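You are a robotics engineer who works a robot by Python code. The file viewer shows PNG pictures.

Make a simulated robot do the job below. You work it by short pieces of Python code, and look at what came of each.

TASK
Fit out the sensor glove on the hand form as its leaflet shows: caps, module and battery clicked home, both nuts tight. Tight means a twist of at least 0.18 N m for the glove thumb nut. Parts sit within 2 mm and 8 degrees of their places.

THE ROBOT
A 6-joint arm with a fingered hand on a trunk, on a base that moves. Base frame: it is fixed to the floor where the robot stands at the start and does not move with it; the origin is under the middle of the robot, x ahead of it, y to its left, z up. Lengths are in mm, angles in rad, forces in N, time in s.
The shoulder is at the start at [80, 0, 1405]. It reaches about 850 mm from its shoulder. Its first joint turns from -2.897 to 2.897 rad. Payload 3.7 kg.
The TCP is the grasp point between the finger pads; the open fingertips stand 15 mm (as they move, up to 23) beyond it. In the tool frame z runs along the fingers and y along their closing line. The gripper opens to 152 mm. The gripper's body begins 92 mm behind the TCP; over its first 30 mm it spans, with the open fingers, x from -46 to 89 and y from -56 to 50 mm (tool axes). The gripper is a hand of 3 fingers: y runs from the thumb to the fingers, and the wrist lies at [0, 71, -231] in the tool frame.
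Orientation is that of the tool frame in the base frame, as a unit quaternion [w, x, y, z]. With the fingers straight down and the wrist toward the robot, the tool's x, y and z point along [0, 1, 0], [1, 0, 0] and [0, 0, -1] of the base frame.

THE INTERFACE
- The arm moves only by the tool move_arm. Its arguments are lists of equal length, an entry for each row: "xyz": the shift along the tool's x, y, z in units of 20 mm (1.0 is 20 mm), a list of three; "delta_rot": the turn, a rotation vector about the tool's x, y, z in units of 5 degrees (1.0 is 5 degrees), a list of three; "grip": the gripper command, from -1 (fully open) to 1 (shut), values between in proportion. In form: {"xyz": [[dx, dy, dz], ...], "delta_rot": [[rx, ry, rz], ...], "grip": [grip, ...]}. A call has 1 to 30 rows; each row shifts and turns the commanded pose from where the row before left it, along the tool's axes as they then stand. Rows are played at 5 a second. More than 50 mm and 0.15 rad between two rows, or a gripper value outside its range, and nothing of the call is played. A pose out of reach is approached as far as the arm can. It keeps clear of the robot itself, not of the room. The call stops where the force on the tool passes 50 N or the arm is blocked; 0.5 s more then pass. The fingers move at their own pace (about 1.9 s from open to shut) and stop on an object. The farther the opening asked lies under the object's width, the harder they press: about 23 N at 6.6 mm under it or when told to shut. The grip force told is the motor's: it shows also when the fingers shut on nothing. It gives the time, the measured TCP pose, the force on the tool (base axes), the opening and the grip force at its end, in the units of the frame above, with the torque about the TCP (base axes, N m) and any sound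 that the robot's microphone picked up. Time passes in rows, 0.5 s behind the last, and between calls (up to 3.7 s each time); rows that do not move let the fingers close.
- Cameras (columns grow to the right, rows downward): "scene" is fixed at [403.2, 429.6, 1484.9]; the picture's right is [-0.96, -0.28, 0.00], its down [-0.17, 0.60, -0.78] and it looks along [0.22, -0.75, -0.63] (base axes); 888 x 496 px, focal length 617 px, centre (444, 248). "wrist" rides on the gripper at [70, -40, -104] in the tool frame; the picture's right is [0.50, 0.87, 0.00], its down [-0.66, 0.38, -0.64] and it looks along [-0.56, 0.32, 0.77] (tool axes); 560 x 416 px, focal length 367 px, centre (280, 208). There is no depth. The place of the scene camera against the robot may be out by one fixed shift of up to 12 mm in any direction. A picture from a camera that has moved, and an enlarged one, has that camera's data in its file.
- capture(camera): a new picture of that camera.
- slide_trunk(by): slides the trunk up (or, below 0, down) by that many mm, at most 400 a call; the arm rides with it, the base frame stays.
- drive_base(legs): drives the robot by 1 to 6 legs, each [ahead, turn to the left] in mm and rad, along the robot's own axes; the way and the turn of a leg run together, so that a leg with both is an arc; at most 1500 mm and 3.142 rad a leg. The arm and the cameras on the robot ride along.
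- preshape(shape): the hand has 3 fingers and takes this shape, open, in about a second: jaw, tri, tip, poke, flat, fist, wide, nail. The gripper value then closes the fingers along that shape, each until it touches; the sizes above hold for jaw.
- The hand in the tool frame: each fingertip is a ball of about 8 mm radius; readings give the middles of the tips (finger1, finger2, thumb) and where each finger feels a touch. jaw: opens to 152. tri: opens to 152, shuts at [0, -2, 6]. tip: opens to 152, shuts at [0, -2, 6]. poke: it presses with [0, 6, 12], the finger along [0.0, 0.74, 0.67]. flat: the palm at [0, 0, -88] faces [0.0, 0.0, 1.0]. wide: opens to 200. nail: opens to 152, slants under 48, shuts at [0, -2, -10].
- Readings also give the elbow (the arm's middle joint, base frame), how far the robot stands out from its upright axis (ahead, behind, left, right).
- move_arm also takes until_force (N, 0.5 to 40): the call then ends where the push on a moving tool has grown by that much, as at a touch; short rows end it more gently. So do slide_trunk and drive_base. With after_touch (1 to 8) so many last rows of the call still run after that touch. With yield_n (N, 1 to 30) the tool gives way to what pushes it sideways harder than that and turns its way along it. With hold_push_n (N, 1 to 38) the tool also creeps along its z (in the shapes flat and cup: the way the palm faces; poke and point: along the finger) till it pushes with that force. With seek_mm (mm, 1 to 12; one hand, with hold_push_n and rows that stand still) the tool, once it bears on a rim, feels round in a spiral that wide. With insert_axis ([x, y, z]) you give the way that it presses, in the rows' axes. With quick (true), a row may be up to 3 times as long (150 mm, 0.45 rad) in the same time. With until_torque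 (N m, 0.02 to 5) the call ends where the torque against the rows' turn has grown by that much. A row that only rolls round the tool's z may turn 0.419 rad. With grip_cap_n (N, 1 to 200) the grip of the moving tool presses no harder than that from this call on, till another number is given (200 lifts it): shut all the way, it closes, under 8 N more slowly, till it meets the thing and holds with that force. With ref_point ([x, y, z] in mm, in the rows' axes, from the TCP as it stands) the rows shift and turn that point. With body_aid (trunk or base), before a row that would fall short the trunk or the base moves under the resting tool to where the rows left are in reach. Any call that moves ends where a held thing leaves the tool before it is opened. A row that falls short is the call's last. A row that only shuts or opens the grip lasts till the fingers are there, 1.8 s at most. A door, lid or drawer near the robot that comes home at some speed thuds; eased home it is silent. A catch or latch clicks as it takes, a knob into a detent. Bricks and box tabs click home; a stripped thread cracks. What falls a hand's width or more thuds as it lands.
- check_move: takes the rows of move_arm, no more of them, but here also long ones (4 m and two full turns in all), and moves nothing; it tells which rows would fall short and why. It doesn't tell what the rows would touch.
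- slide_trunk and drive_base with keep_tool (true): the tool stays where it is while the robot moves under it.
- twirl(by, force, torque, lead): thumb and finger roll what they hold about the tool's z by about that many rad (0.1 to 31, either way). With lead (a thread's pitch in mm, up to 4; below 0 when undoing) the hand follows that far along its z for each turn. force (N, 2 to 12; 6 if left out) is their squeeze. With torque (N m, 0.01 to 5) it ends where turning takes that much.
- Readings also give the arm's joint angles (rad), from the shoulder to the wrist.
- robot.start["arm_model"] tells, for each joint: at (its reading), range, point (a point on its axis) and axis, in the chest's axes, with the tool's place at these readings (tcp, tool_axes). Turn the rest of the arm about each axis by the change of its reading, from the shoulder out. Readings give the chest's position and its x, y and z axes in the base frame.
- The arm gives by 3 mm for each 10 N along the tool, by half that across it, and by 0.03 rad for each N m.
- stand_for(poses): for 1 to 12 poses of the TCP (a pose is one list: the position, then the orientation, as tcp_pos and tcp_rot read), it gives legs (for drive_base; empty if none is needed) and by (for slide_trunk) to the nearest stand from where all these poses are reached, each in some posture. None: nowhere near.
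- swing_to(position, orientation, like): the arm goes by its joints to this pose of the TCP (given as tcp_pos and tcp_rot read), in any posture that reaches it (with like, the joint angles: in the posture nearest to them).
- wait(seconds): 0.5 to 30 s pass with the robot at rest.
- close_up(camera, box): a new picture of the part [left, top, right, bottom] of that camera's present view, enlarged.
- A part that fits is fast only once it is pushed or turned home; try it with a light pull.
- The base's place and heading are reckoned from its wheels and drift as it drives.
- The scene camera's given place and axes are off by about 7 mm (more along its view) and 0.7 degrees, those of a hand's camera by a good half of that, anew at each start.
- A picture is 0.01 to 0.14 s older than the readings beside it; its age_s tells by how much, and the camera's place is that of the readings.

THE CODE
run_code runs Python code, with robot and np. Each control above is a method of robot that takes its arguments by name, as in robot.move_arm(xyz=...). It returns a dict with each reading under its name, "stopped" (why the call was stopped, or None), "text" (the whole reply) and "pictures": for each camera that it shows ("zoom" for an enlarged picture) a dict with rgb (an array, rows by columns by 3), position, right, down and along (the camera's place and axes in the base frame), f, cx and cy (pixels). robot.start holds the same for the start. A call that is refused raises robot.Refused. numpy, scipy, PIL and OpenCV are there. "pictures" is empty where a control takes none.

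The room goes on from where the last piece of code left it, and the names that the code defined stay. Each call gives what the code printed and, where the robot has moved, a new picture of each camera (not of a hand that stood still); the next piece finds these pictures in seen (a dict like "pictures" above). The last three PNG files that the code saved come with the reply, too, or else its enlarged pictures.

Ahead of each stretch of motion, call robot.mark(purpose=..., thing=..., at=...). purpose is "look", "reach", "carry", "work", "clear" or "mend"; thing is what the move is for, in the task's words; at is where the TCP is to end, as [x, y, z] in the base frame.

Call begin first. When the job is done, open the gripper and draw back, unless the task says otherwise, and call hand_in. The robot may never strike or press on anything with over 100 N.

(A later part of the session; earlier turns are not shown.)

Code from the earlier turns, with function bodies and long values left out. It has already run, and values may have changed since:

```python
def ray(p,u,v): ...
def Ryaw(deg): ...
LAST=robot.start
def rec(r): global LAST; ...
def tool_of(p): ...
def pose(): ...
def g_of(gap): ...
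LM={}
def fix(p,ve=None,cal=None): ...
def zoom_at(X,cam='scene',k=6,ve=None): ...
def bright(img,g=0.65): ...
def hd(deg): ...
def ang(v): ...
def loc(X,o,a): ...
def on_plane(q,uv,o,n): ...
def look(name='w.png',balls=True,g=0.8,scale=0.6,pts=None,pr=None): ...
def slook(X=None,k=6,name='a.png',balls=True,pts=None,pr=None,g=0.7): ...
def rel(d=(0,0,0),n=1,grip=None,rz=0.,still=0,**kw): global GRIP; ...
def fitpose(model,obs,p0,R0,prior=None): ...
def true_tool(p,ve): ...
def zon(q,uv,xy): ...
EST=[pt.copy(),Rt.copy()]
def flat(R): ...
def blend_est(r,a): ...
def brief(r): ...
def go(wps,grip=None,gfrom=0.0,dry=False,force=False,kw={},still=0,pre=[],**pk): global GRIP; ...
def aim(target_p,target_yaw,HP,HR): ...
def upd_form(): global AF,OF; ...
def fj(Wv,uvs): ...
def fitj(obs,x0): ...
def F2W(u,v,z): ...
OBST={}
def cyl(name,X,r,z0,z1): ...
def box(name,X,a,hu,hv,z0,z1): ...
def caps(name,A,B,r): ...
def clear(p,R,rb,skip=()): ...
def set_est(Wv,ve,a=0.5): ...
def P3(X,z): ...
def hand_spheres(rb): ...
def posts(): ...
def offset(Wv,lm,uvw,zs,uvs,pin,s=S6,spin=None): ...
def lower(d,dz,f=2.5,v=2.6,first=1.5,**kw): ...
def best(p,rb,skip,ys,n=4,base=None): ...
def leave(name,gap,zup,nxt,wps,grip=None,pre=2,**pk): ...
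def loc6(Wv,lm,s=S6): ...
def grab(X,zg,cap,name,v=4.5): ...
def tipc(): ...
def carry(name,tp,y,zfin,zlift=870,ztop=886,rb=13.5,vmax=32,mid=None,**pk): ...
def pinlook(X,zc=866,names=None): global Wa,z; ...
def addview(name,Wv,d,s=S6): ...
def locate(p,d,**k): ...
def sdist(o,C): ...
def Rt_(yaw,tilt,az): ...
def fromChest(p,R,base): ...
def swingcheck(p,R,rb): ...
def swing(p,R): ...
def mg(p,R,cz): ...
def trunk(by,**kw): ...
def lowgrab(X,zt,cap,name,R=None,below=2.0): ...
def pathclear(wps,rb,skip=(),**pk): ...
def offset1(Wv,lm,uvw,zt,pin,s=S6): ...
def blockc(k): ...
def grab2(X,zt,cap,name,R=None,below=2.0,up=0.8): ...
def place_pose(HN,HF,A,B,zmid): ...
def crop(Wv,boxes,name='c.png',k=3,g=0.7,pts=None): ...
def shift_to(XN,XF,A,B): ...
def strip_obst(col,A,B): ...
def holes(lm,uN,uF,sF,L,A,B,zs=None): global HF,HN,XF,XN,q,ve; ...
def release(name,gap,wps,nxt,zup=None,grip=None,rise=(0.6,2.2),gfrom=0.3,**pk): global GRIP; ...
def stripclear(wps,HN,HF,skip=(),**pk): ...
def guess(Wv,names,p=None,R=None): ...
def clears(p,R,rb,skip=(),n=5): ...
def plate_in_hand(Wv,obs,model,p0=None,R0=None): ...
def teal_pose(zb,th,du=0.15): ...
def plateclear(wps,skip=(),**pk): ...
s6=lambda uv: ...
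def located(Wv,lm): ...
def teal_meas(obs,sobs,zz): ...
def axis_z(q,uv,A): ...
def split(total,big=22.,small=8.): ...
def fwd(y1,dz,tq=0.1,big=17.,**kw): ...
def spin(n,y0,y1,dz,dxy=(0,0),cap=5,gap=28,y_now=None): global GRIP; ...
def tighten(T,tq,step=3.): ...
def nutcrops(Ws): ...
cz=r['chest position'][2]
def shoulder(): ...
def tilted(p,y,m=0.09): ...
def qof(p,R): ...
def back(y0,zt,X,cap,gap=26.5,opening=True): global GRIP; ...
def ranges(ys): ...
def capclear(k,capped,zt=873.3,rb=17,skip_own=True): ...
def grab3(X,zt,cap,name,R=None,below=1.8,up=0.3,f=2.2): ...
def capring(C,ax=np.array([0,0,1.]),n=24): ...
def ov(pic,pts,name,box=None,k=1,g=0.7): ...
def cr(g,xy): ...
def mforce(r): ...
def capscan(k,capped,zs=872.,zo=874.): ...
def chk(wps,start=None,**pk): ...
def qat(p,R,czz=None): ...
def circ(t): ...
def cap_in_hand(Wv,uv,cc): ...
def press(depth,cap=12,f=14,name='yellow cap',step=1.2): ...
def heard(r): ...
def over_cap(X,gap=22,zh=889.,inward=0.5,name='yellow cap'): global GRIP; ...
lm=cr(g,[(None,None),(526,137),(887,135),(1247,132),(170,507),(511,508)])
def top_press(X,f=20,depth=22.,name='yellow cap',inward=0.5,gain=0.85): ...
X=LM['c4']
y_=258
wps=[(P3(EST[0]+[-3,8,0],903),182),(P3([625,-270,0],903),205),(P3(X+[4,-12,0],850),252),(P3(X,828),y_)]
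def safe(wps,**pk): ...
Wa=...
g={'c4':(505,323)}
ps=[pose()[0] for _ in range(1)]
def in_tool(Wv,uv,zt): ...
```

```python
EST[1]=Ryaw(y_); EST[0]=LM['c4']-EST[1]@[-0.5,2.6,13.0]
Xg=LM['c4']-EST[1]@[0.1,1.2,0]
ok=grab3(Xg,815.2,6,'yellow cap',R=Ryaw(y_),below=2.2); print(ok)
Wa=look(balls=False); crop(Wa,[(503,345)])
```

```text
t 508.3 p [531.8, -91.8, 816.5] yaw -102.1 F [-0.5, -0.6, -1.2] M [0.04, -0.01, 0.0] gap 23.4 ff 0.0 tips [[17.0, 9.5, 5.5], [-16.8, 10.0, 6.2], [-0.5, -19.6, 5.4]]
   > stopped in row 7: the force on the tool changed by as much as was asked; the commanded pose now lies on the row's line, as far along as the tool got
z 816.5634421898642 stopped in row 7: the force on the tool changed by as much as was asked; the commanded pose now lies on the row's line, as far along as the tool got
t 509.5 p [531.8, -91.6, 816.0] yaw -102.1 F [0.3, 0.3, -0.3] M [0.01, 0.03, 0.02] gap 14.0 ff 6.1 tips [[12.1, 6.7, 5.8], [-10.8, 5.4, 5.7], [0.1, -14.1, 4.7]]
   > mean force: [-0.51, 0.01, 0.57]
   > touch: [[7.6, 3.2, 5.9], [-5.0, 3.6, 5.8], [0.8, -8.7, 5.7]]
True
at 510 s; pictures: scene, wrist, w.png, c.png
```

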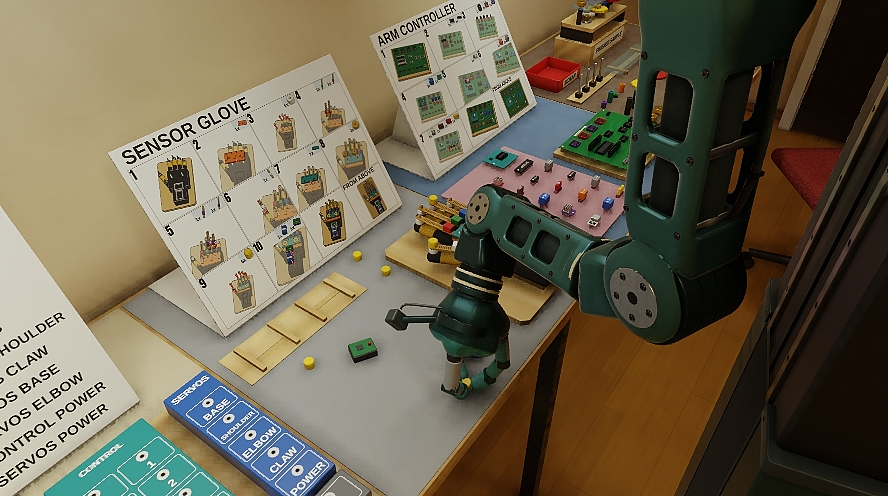

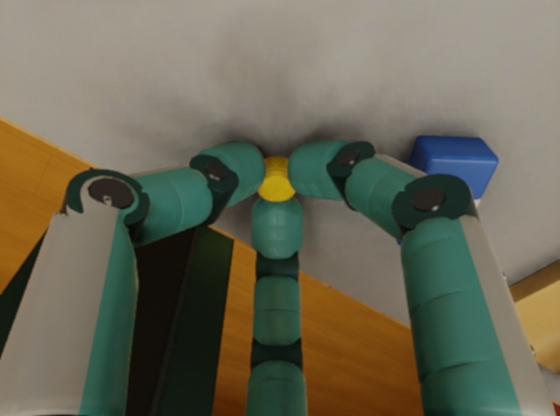

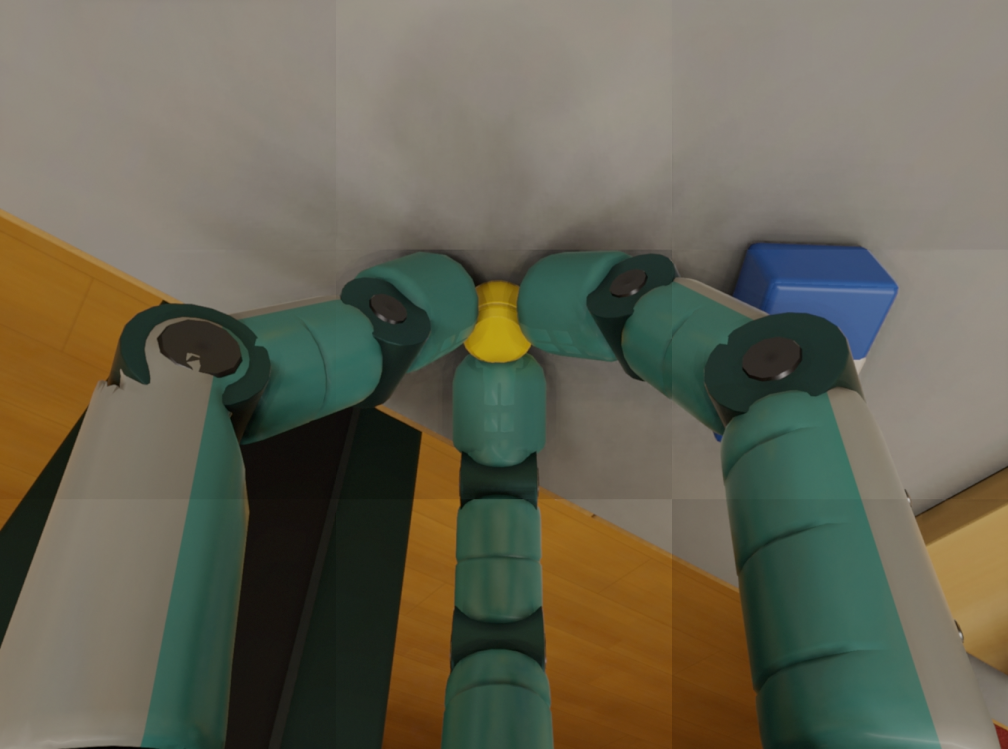

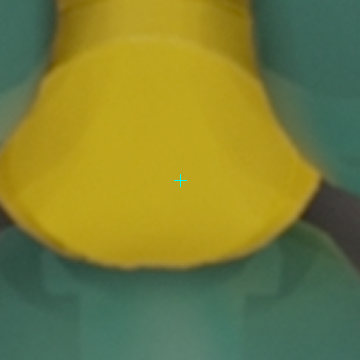

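```python
OBST.pop('c4',None); X=LM['pL']
CT=cap_in_hand(Wa,(497.4,339.6),circ(LAST['fingertips'])+[0.4,0.8]); print(CT, in_tool(Wa,(497.4,339.6),5.3))
gap0=LAST['finger_gap']
robot.mark(purpose='carry',thing='yellow cap',at=[float(X[0]),float(X[1]),876.])
p=EST[0].copy()
r=go([(p+[0,0,6],EST[1]),(p+[3,-5,26],EST[1])],vmax=10)
Wa=look(balls=False); crop(Wa,[(497.4,339.6)])
y_=165; Rr=Ryaw(y_); H=P3(X,0)-P3(Rr@CT,0)
wps=[(P3([590,-210,0],899),228),(P3(H,902),y_),(P3(H,887),y_)]
print(pathclear(wps,15,skip=('pL','postpL')),safe(wps),LAST['finger_gap']-gap0)
```

```text
[ 1.17 -0.46  3.45] [-0.04  0.22  5.3 ]
rows 5 min margin 0.19 at 4 max jump 0.03 q_end [ 0.65 -0.27  0.    1.72  0.6  -1.82  1.06]
t 511.0 p [536.2, -98.1, 842.5] yaw -102.1 F [-0.7, 0.1, 0.5] M [0.0, -0.02, 0.01] gap 13.7 ff 5.9 tips [[12.1, 6.7, 5.8], [-10.8, 5.4, 5.7], [0.1, -14.1, 4.7]]
   > touch: [[7.5, 3.1, 6.0], [-5.0, 3.8, 5.9], [1.2, -8.6, 6.1]]
   read-est [-0.8  -1.9   0.64] [-0.24 -0.07 -0.07]
(7.8, 'cappR', 119) True -0.3000000000000007
at 511 s; pictures: scene, wrist, w.png, c.png
```

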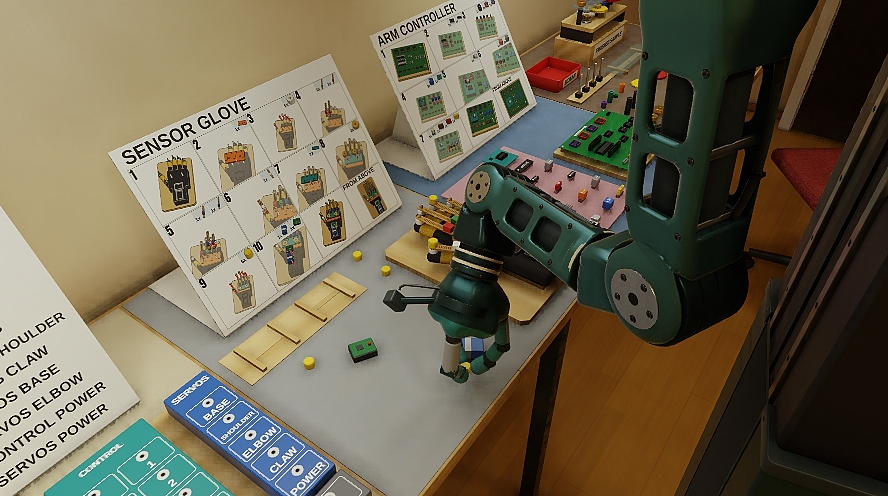

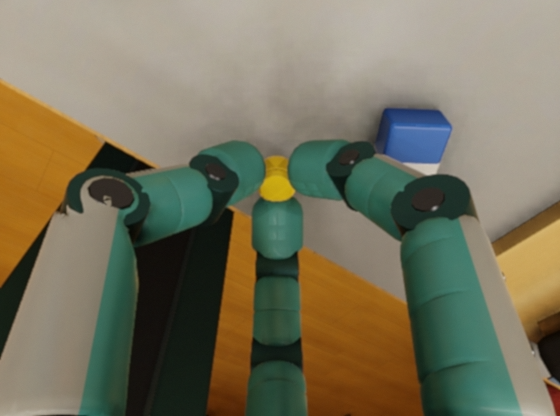

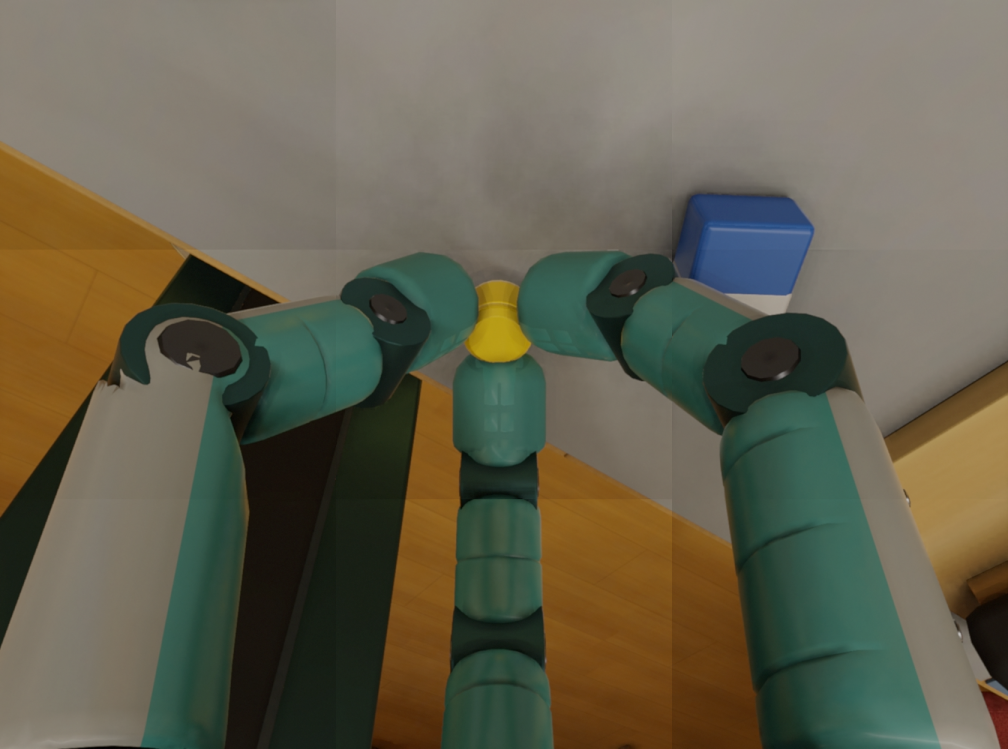

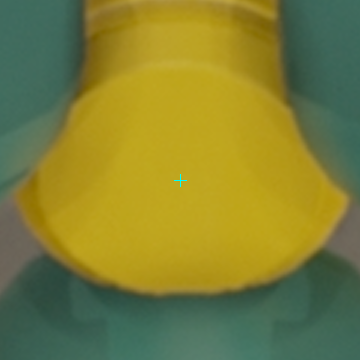

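```python
CT=in_tool(Wa,(497.4,339.6),4.7)
y_=162; Rr=Ryaw(y_); H=P3(X,0)-P3(Rr@CT,0)
wps=[(P3([590,-210,0],899),226),(P3(H,902),y_),(P3(H,886.5),y_)]
if safe(wps):
    r=go(wps,vmax=36)
    pinlook(X,868); g=guess(Wa,['pI','pM','tR','q1','q2','q3','q4','sA','sB','tT','pB','c5','c6']); print(g)
```

```text
rows 15 min margin 0.17 at 1 max jump 0.11 q_end [ 0.96  0.47  0.    0.96  0.57 -0.97  2.17]
t 514.6 p [653.6, -437.0, 887.8] yaw 161.7 F [0.2, -0.4, -0.5] M [0.01, 0.0, 0.04] gap 12.6 ff 5.9 tips [[11.2, 6.8, 5.7], [-10.8, 5.4, 5.7], [0.0, -13.6, 6.8]]
   > touch: [[5.7, 3.0, 6.7], [-5.3, 3.9, 6.6], [-0.3, -8.0, 6.0]]
   read-est [-0.94 -2.21  1.12] [-0.09 -0.22 -0.26]
{'pI': (324, 459), 'pM': (308, 385), 'tR': (367, 345), 'q1': (561, 549), 'q2': (604, 509), 'q3': (653, 463), 'q4': (709, 411), 'sA': (635, 575), 'sB': (757, 481), 'tT': (443, 617), 'pB': (610, 615), 'c5': (113, 440), 'c6': (270, 497)}
at 515 s; pictures: scene, wrist, w.png, a.png
```

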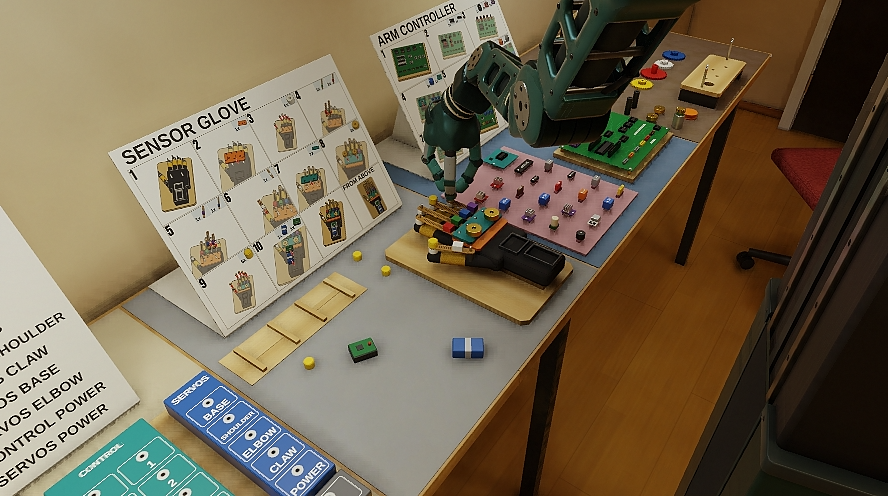

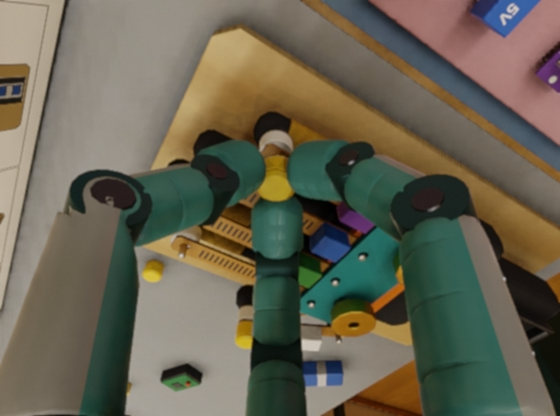

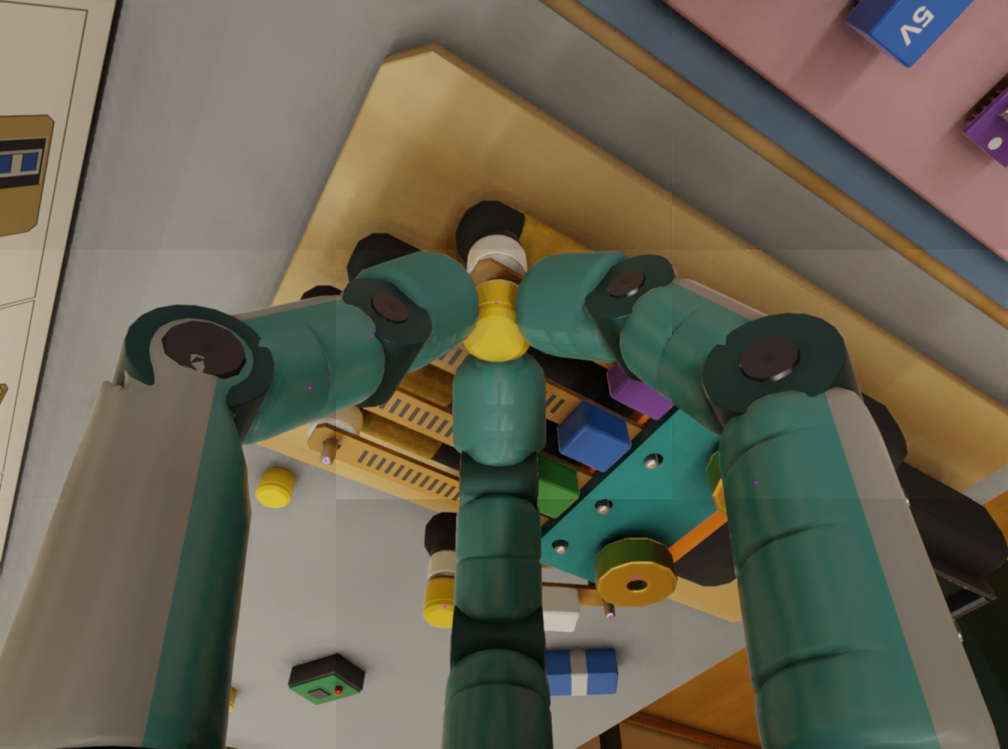

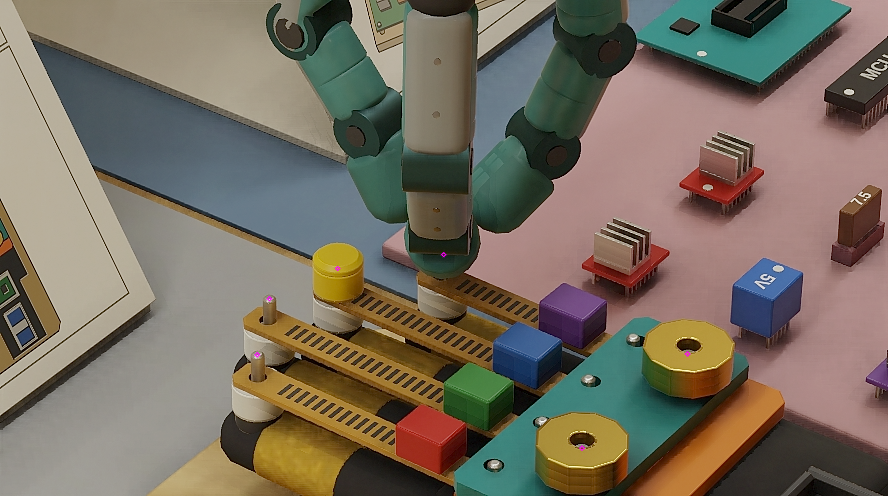

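```python
g={k:g[k] for k in ['pI','q1','q2','q3','pB','c6']}; crop(Wa,list(g.values())+[(497.4,339.6),(497.4,285)])
```

```text
at 515 s; pictures: c.png
```

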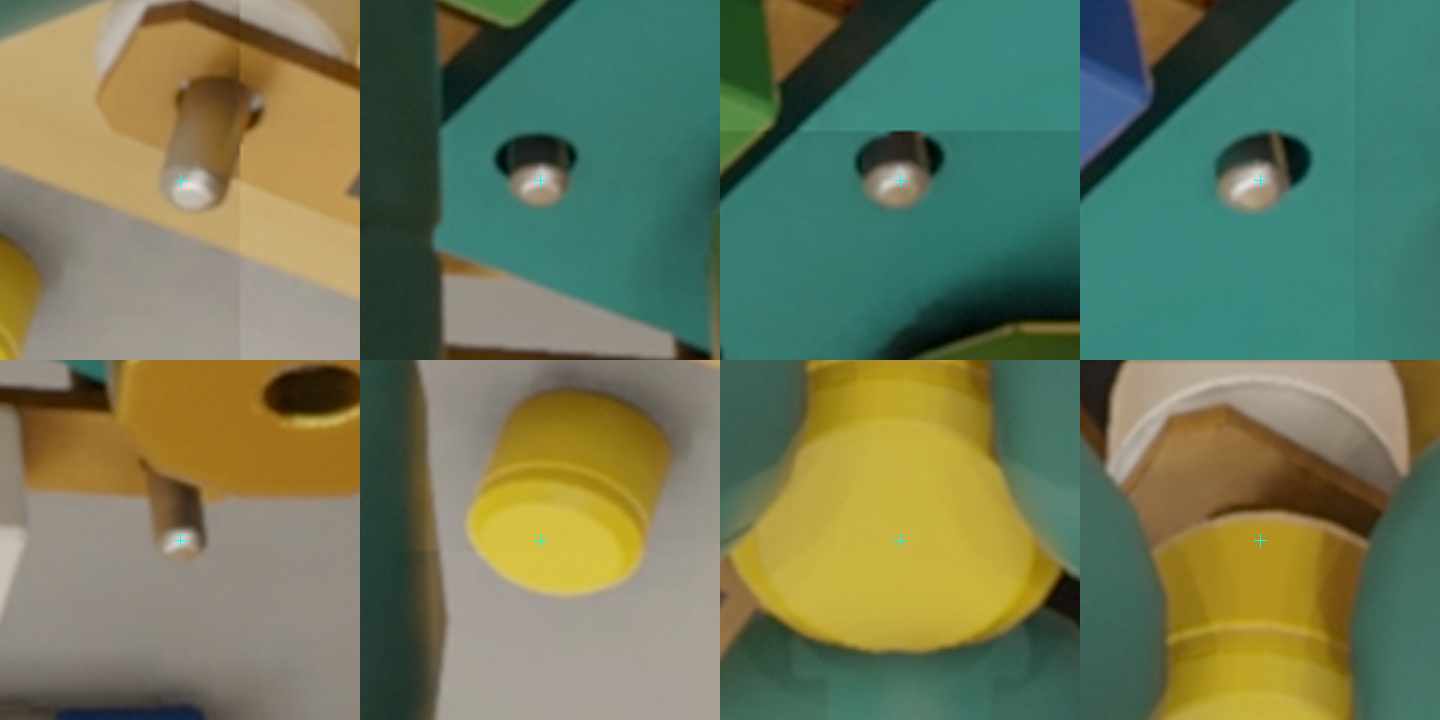

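```python
lm=cr(g,[(192,189),(539,187),(896,187),(1249,190),(180,543),(553,546)]); ve=loc6(Wa,lm); q=fix(Wa,ve)
uvc=(496.6,338.8); CT=cap_in_hand(Wa,uvc,circ(LAST['fingertips'])+[0.4,0.8]); print(CT); CT=in_tool(Wa,uvc,0.5*(CT[2]+5.2)); print(CT)
C=EST[0]+EST[1]@CT; print('cap top',C,'need',X-C)
ov(q,list(capring(C))+[X,P3(X,858)],'c.png',box=(730,400,930,640),k=4)
```

```text
locate worst px 0.9
tool [ 655.25 -437.56  888.09] yaw 161.71 [ 0.18 -0.08] | est was [-0.18  1.99 -1.14] 161.90 [ 0.09 -0.04]
[ 0.73 -0.41  4.27]
[ 0.43 -0.24  4.74]
cap top [ 655.35 -438.05  883.36] need [ -0.01   3.03 -17.77]
at 515 s; pictures: c.png
```

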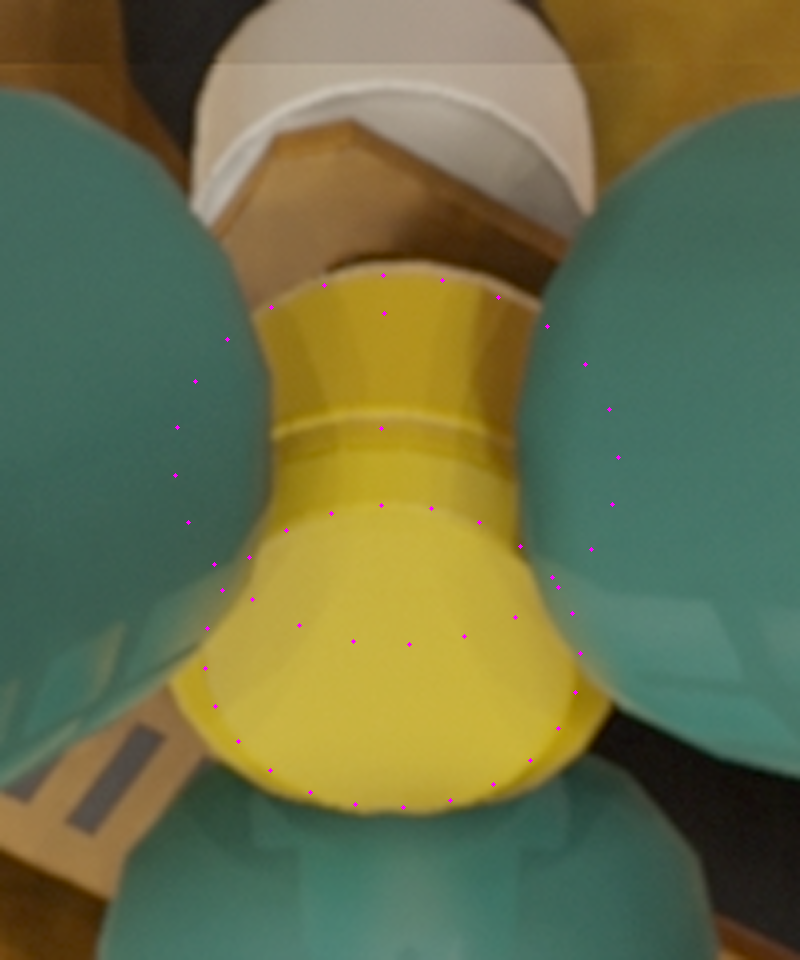

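```python
r=go([(EST[0]+[0.1,2.7,-4.2],flat(EST[1]))],vmax=3)
pinlook(X,868); g=guess(Wa,['pI','q1','q2','q3','pB','c6']); crop(Wa,list(g.values())+[(497.4,339.6),(497.4,285)])
```

```text
rows 2 min margin 0.84 at 0 max jump 0.01 q_end [ 0.96  0.47  0.    0.95  0.57 -0.96  2.16]
t 515.5 p [654.3, -434.9, 883.7] yaw 161.9 F [-1.2, -0.7, 0.6] M [0.0, 0.02, 0.0] gap 12.6 ff 5.7 tips [[11.2, 6.8, 5.7], [-10.8, 5.4, 5.7], [0.0, -13.6, 6.8]]
   > touch: [[6.0, 2.7, 6.2], [-5.2, 4.4, 5.9], [0.3, -8.0, 5.1]]
   read-est [-1.1   0.57 -0.04] [-0.05 -0.1   0.03]
at 515 s; pictures: scene, wrist, w.png, a.png, c.png
```

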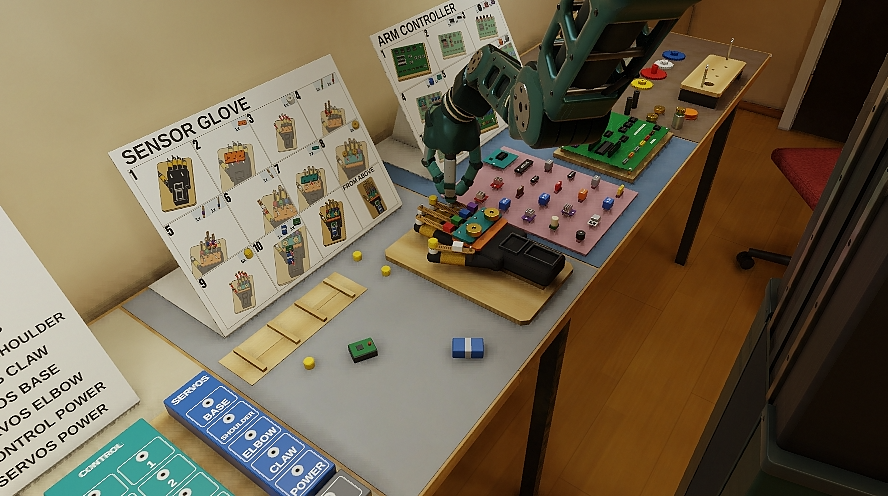

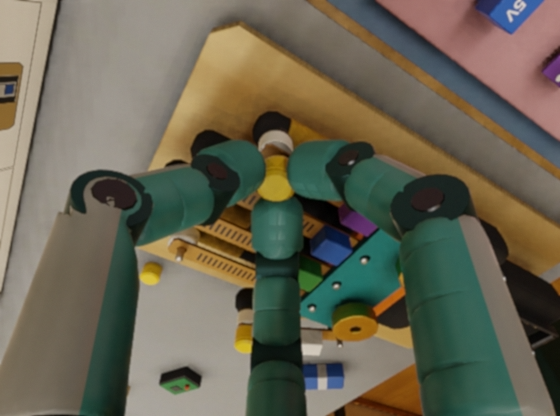

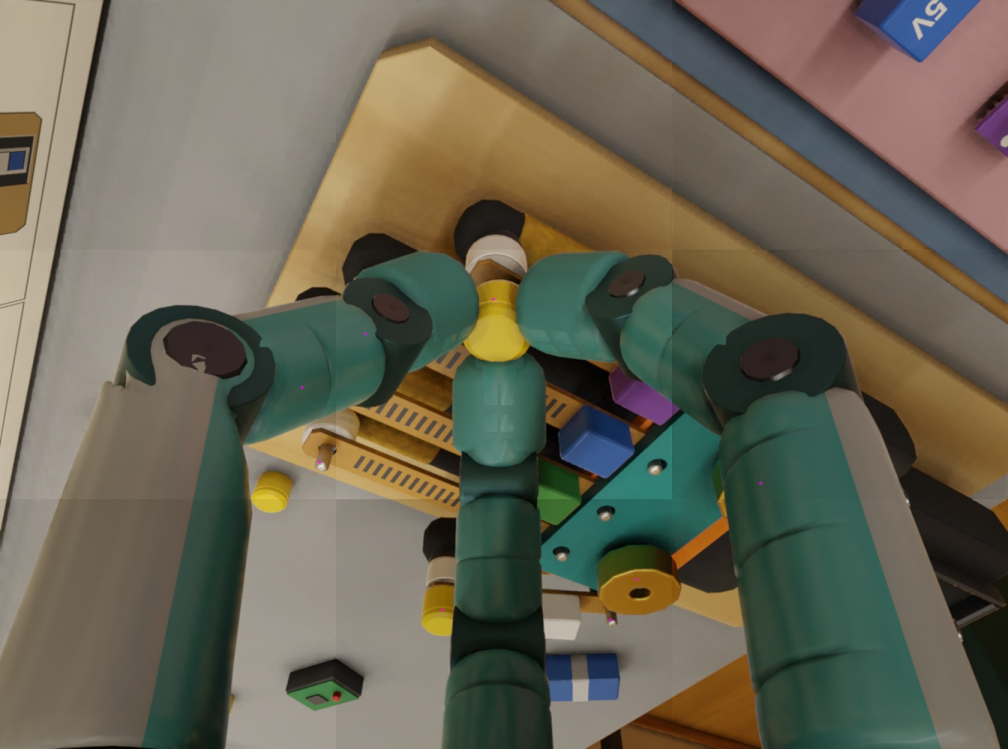

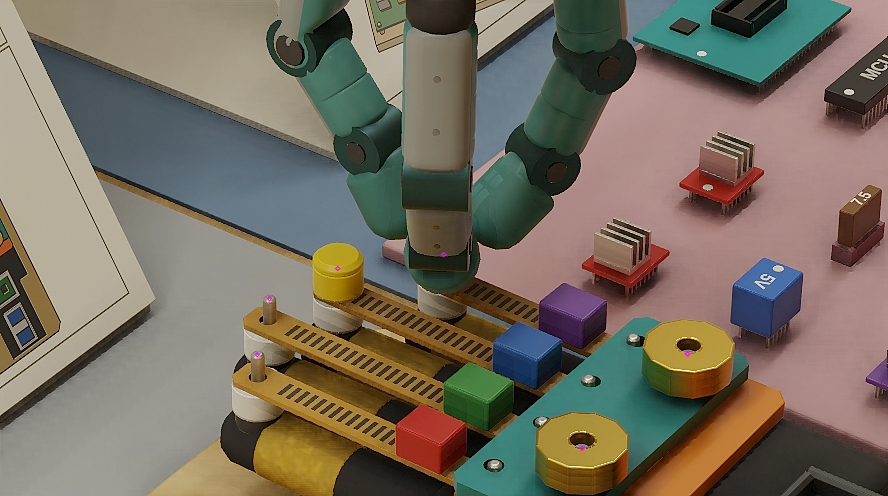

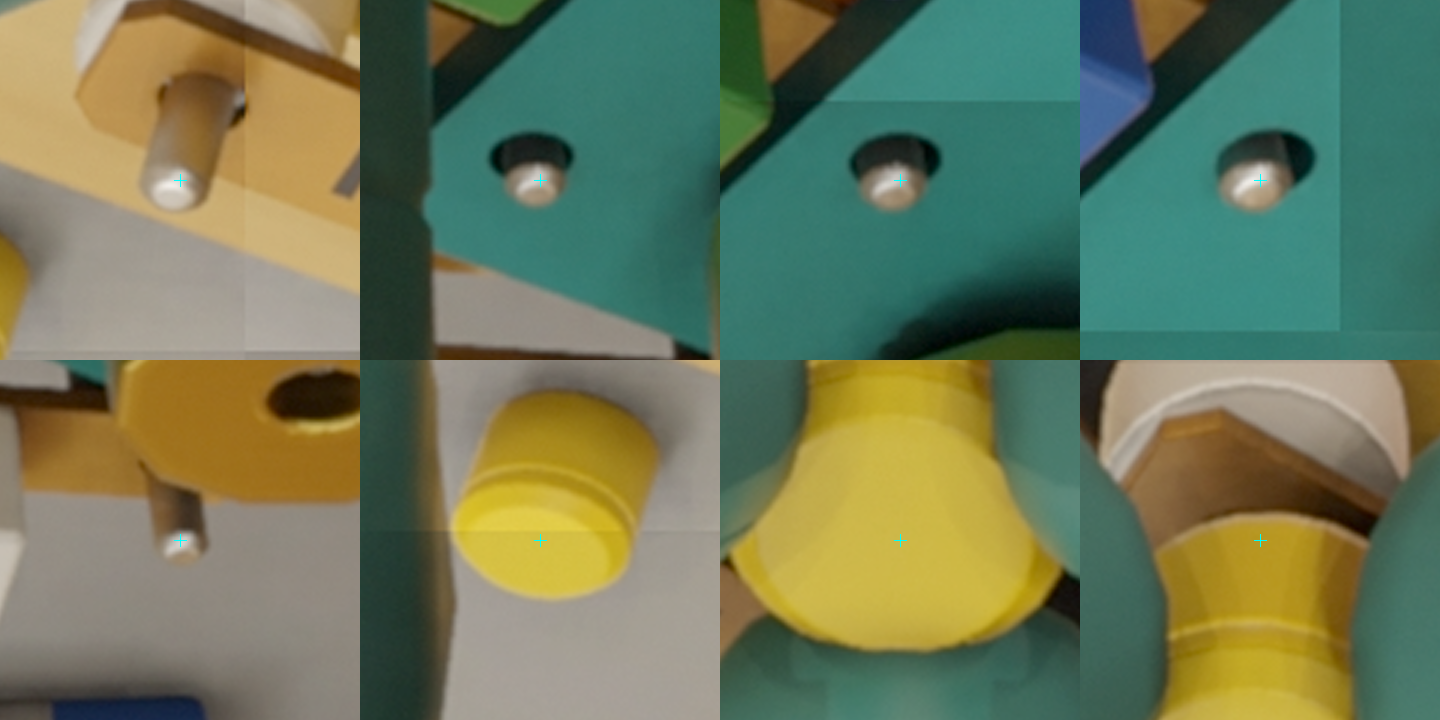

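```python
lm=cr(g,[(174,189),(535,187),(893,188),(1253,190),(181,549),(540,551)]); ve=loc6(Wa,lm)
C=EST[0]+EST[1]@CT; need=X-C; print('cap top',C,'need',need)
if np.linalg.norm(need[:2])<1.3:
    z0=EST[0][2]; dz=C[2]-871.2
    r=lower(P3(need,0)*0.8,dz,f=2.5,v=2.8); print('down',z0-EST[0][2],'of',dz,r['stopped'])
    if z0-EST[0][2]>dz-2.5:
        r=over_cap(X,gap=21.5)
    pinlook(X,868); g=guess(Wa,['pI','q1','q2','q3','pB','c6']); crop(Wa,list(g.values())+[(497.4,280)])
```

```text
locate worst px 0.7
tool [ 654.71 -435.33  883.86] yaw 161.65 [ 0.19 -0.16] | est was [0.53 0.53 0.03] 161.80 [ 0.01 -0.  ]
cap top [ 654.81 -435.82  879.12] need [  0.53   0.8  -13.54]
rows 3 min margin 0.85 at 0 max jump 0.02 q_end [ 0.96  0.48  0.    0.9   0.59 -0.92  2.14]
t 516.9 p [655.1, -433.8, 875.1] yaw 161.8 F [0.4, -0.8, 1.5] M [-0.01, 0.02, 0.02] gap 13.1 ff 6.1 tips [[12.5, 6.9, 6.1], [-10.8, 5.4, 5.7], [0.0, -13.5, 5.4]]
   > touch: [[7.1, 2.9, 5.7], [-5.1, 2.6, 5.6], [0.5, -8.1, 6.3]]
   > stopped in row 3: the force on the tool changed by as much as was asked; the commanded pose now lies on the row's line, as far along as the tool got
   read-est [0.13 1.15 0.  ] [-0.01 -0.04  0.04]
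down 8.53161907253866 of 7.9223710784409604 stopped in row 3: the force on the tool changed by as much as was asked; the commanded pose now lies on the row's line, as far along as the tool got
t 519.9 p [653.6, -433.6, 889.9] yaw 161.9 F [-0.1, 0.5, 0.1] M [-0.03, 0.01, 0.01] gap 0.0 ff 20.1 tips [[7.4, 3.1, 7.2], [-6.7, 3.7, 7.1], [-0.6, -7.5, 6.9]]
at 520 s; pictures: scene, wrist, w.png, a.png, c.png
```

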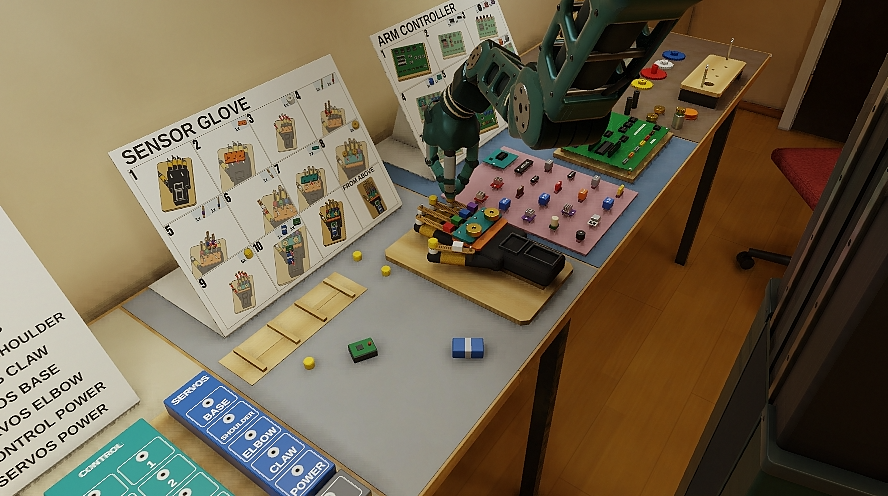

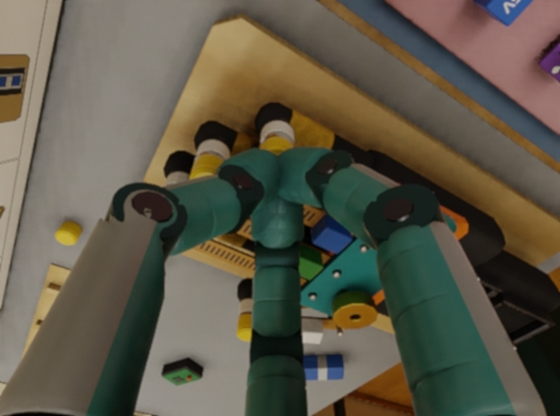

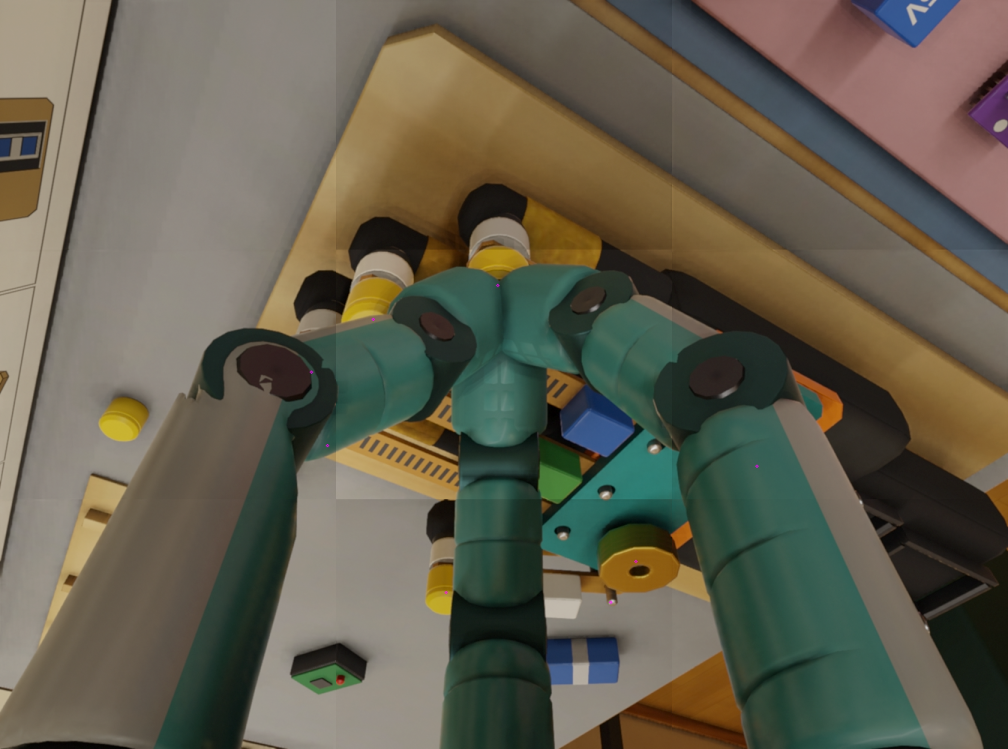

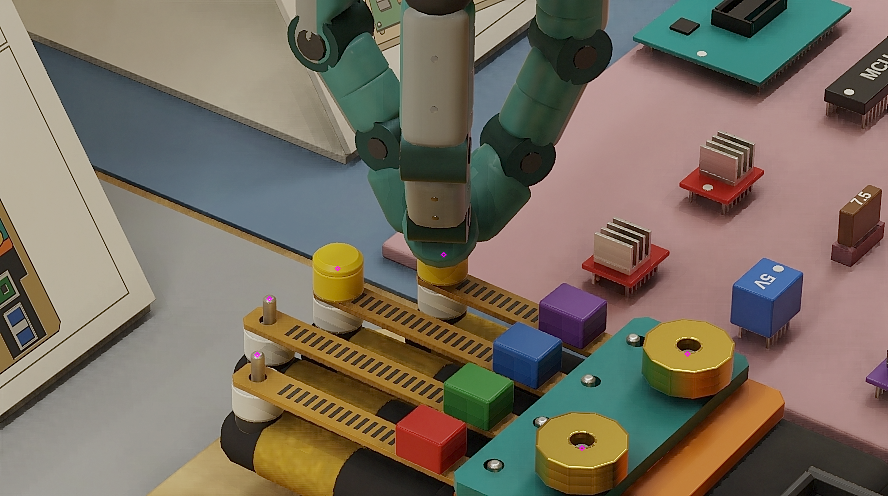

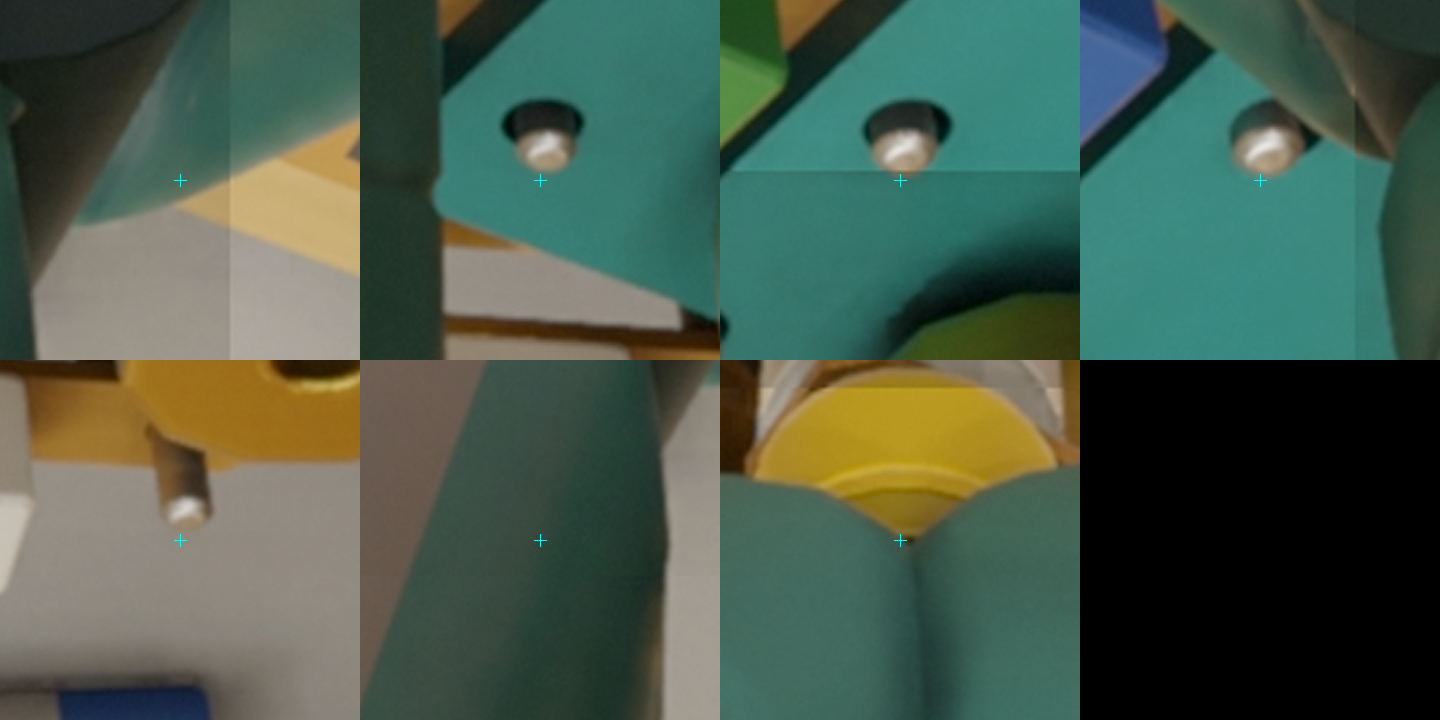

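```python
lm=cr(g,[(None,None),(546,152),(904,153),(1267,155),(186,514),(None,None)]); ve=loc6(Wa,lm)
r=top_press(X)
pinlook(X,866)
```

```text
locate worst px 0.7
tool [ 655.17 -433.76  889.91] yaw 161.66 [0.02 0.35] | est was [-0.12 -0.85 -0.91] 161.73 [0. 0.]
shift [-0.1  -0.72  0.  ]
t 522.5 p [654.9, -436.9, 887.4] yaw 161.6 F [-1.4, 1.9, 3.3] M [0.06, -0.02, -0.02] gap 0.0 ff 5.1 tips [[5.9, 3.7, 6.9], [-6.7, 3.7, 7.1], [-0.1, -6.1, 7.8]]
   > touch: [-, [-3.7, 2.0, 11.0], -]
   > heard: snap
   > stopped in row 9: the force on the tool changed by as much as was asked; the commanded pose now lies on the row's line, as far along as the tool got
['heard: snap']
at 528 s; pictures: scene, wrist, w.png, a.png
```

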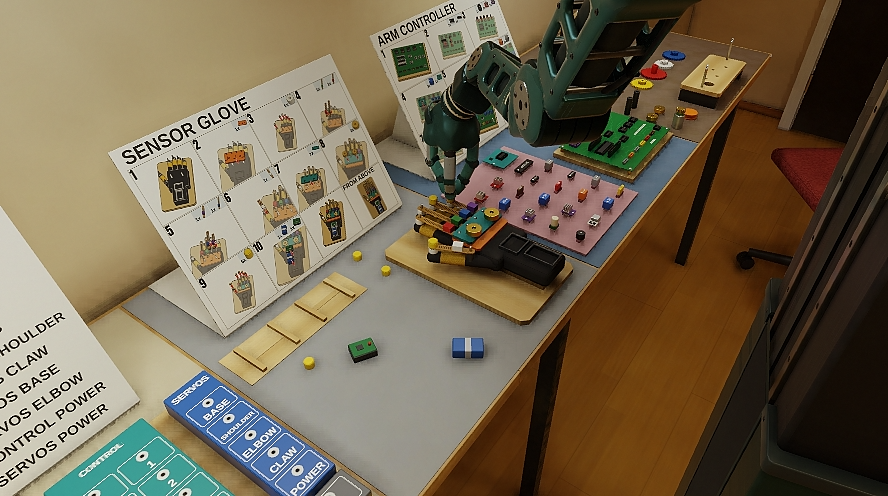

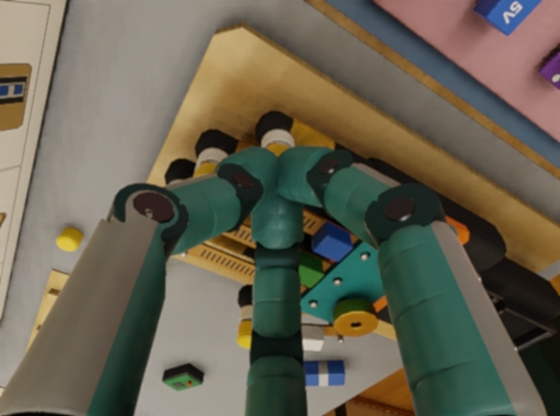

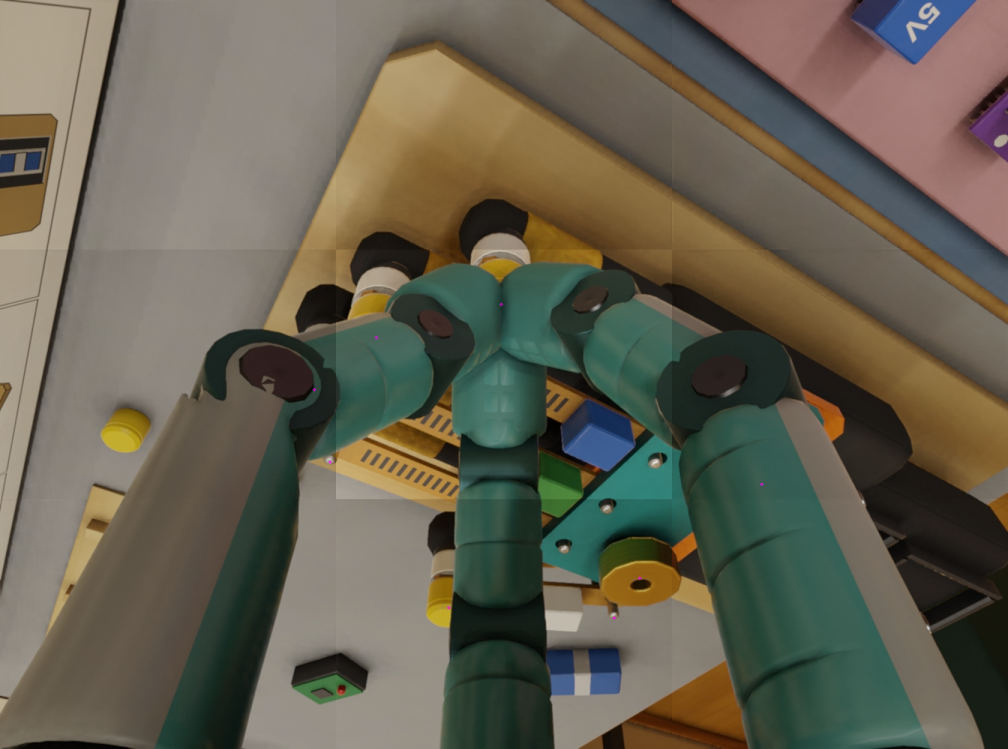

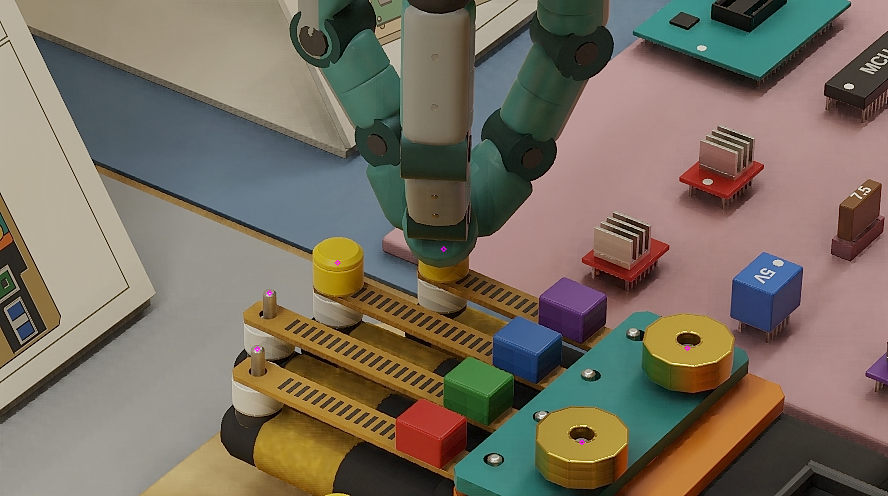

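```python
cyl('cappL',LM['pL'],7.6,857.7,870.3); LM['tL']=P3(LM['pL'],870.3)
EST[0]=np.array([655.6,-436.5,887.2])
X=LM['c2']; y_=207
wps=[(P3(EST[0]+[2,8,0],904),163),(P3([700,-265,0],904),182),(P3(X+[-5,-16,0],852),204),(P3(X,829),y_)]
print(pathclear(wps,20,skip=('c2','cappL')), mg(P3(X,815),y_,cz))
if safe(wps):
    robot.mark(purpose='reach',thing='yellow cap',at=[float(X[0]),float(X[1]),815.5])
    r=go(wps,grip=g_of(23),gfrom=0.15,vmax=40)
    Wa=look(balls=False); z=slook(balls=False,X=P3(X,815)); g=guess(Wa,['c2','bc4','bc1','bc2','bc3','md3','m0','m1','m2','m3']); print(g)
```

```text
(13.1, 'cappR', 1) 0.83
rows 13 min margin 0.73 at 10 max jump 0.13 q_end [ 0.1   0.12  0.    1.27  0.55 -0.89  2.21]
t 532.9 p [754.8, -64.9, 824.8] yaw -153.1 F [0.9, 0.2, -0.8] M [0.03, 0.01, 0.0] gap 22.8 ff 0.1 tips [[17.4, 9.3, 5.7], [-17.3, 9.9, 5.7], [-0.1, -20.0, 6.7]]
   read-est [-1.76 -1.42 -4.14] [-0.09  0.04 -0.06]
{'c2': (493, 308), 'bc4': (-139, -219), 'bc1': (1425, -115), 'bc2': (1884, -985), 'bc3': (133, 205), 'md3': (723, 330), 'm0': (-2174, 1806), 'm1': (-1803, 1961), 'm2': (-1175, 2192), 'm3': (-3, 2686)}
at 533 s; pictures: scene, wrist, w.png, a.png
```

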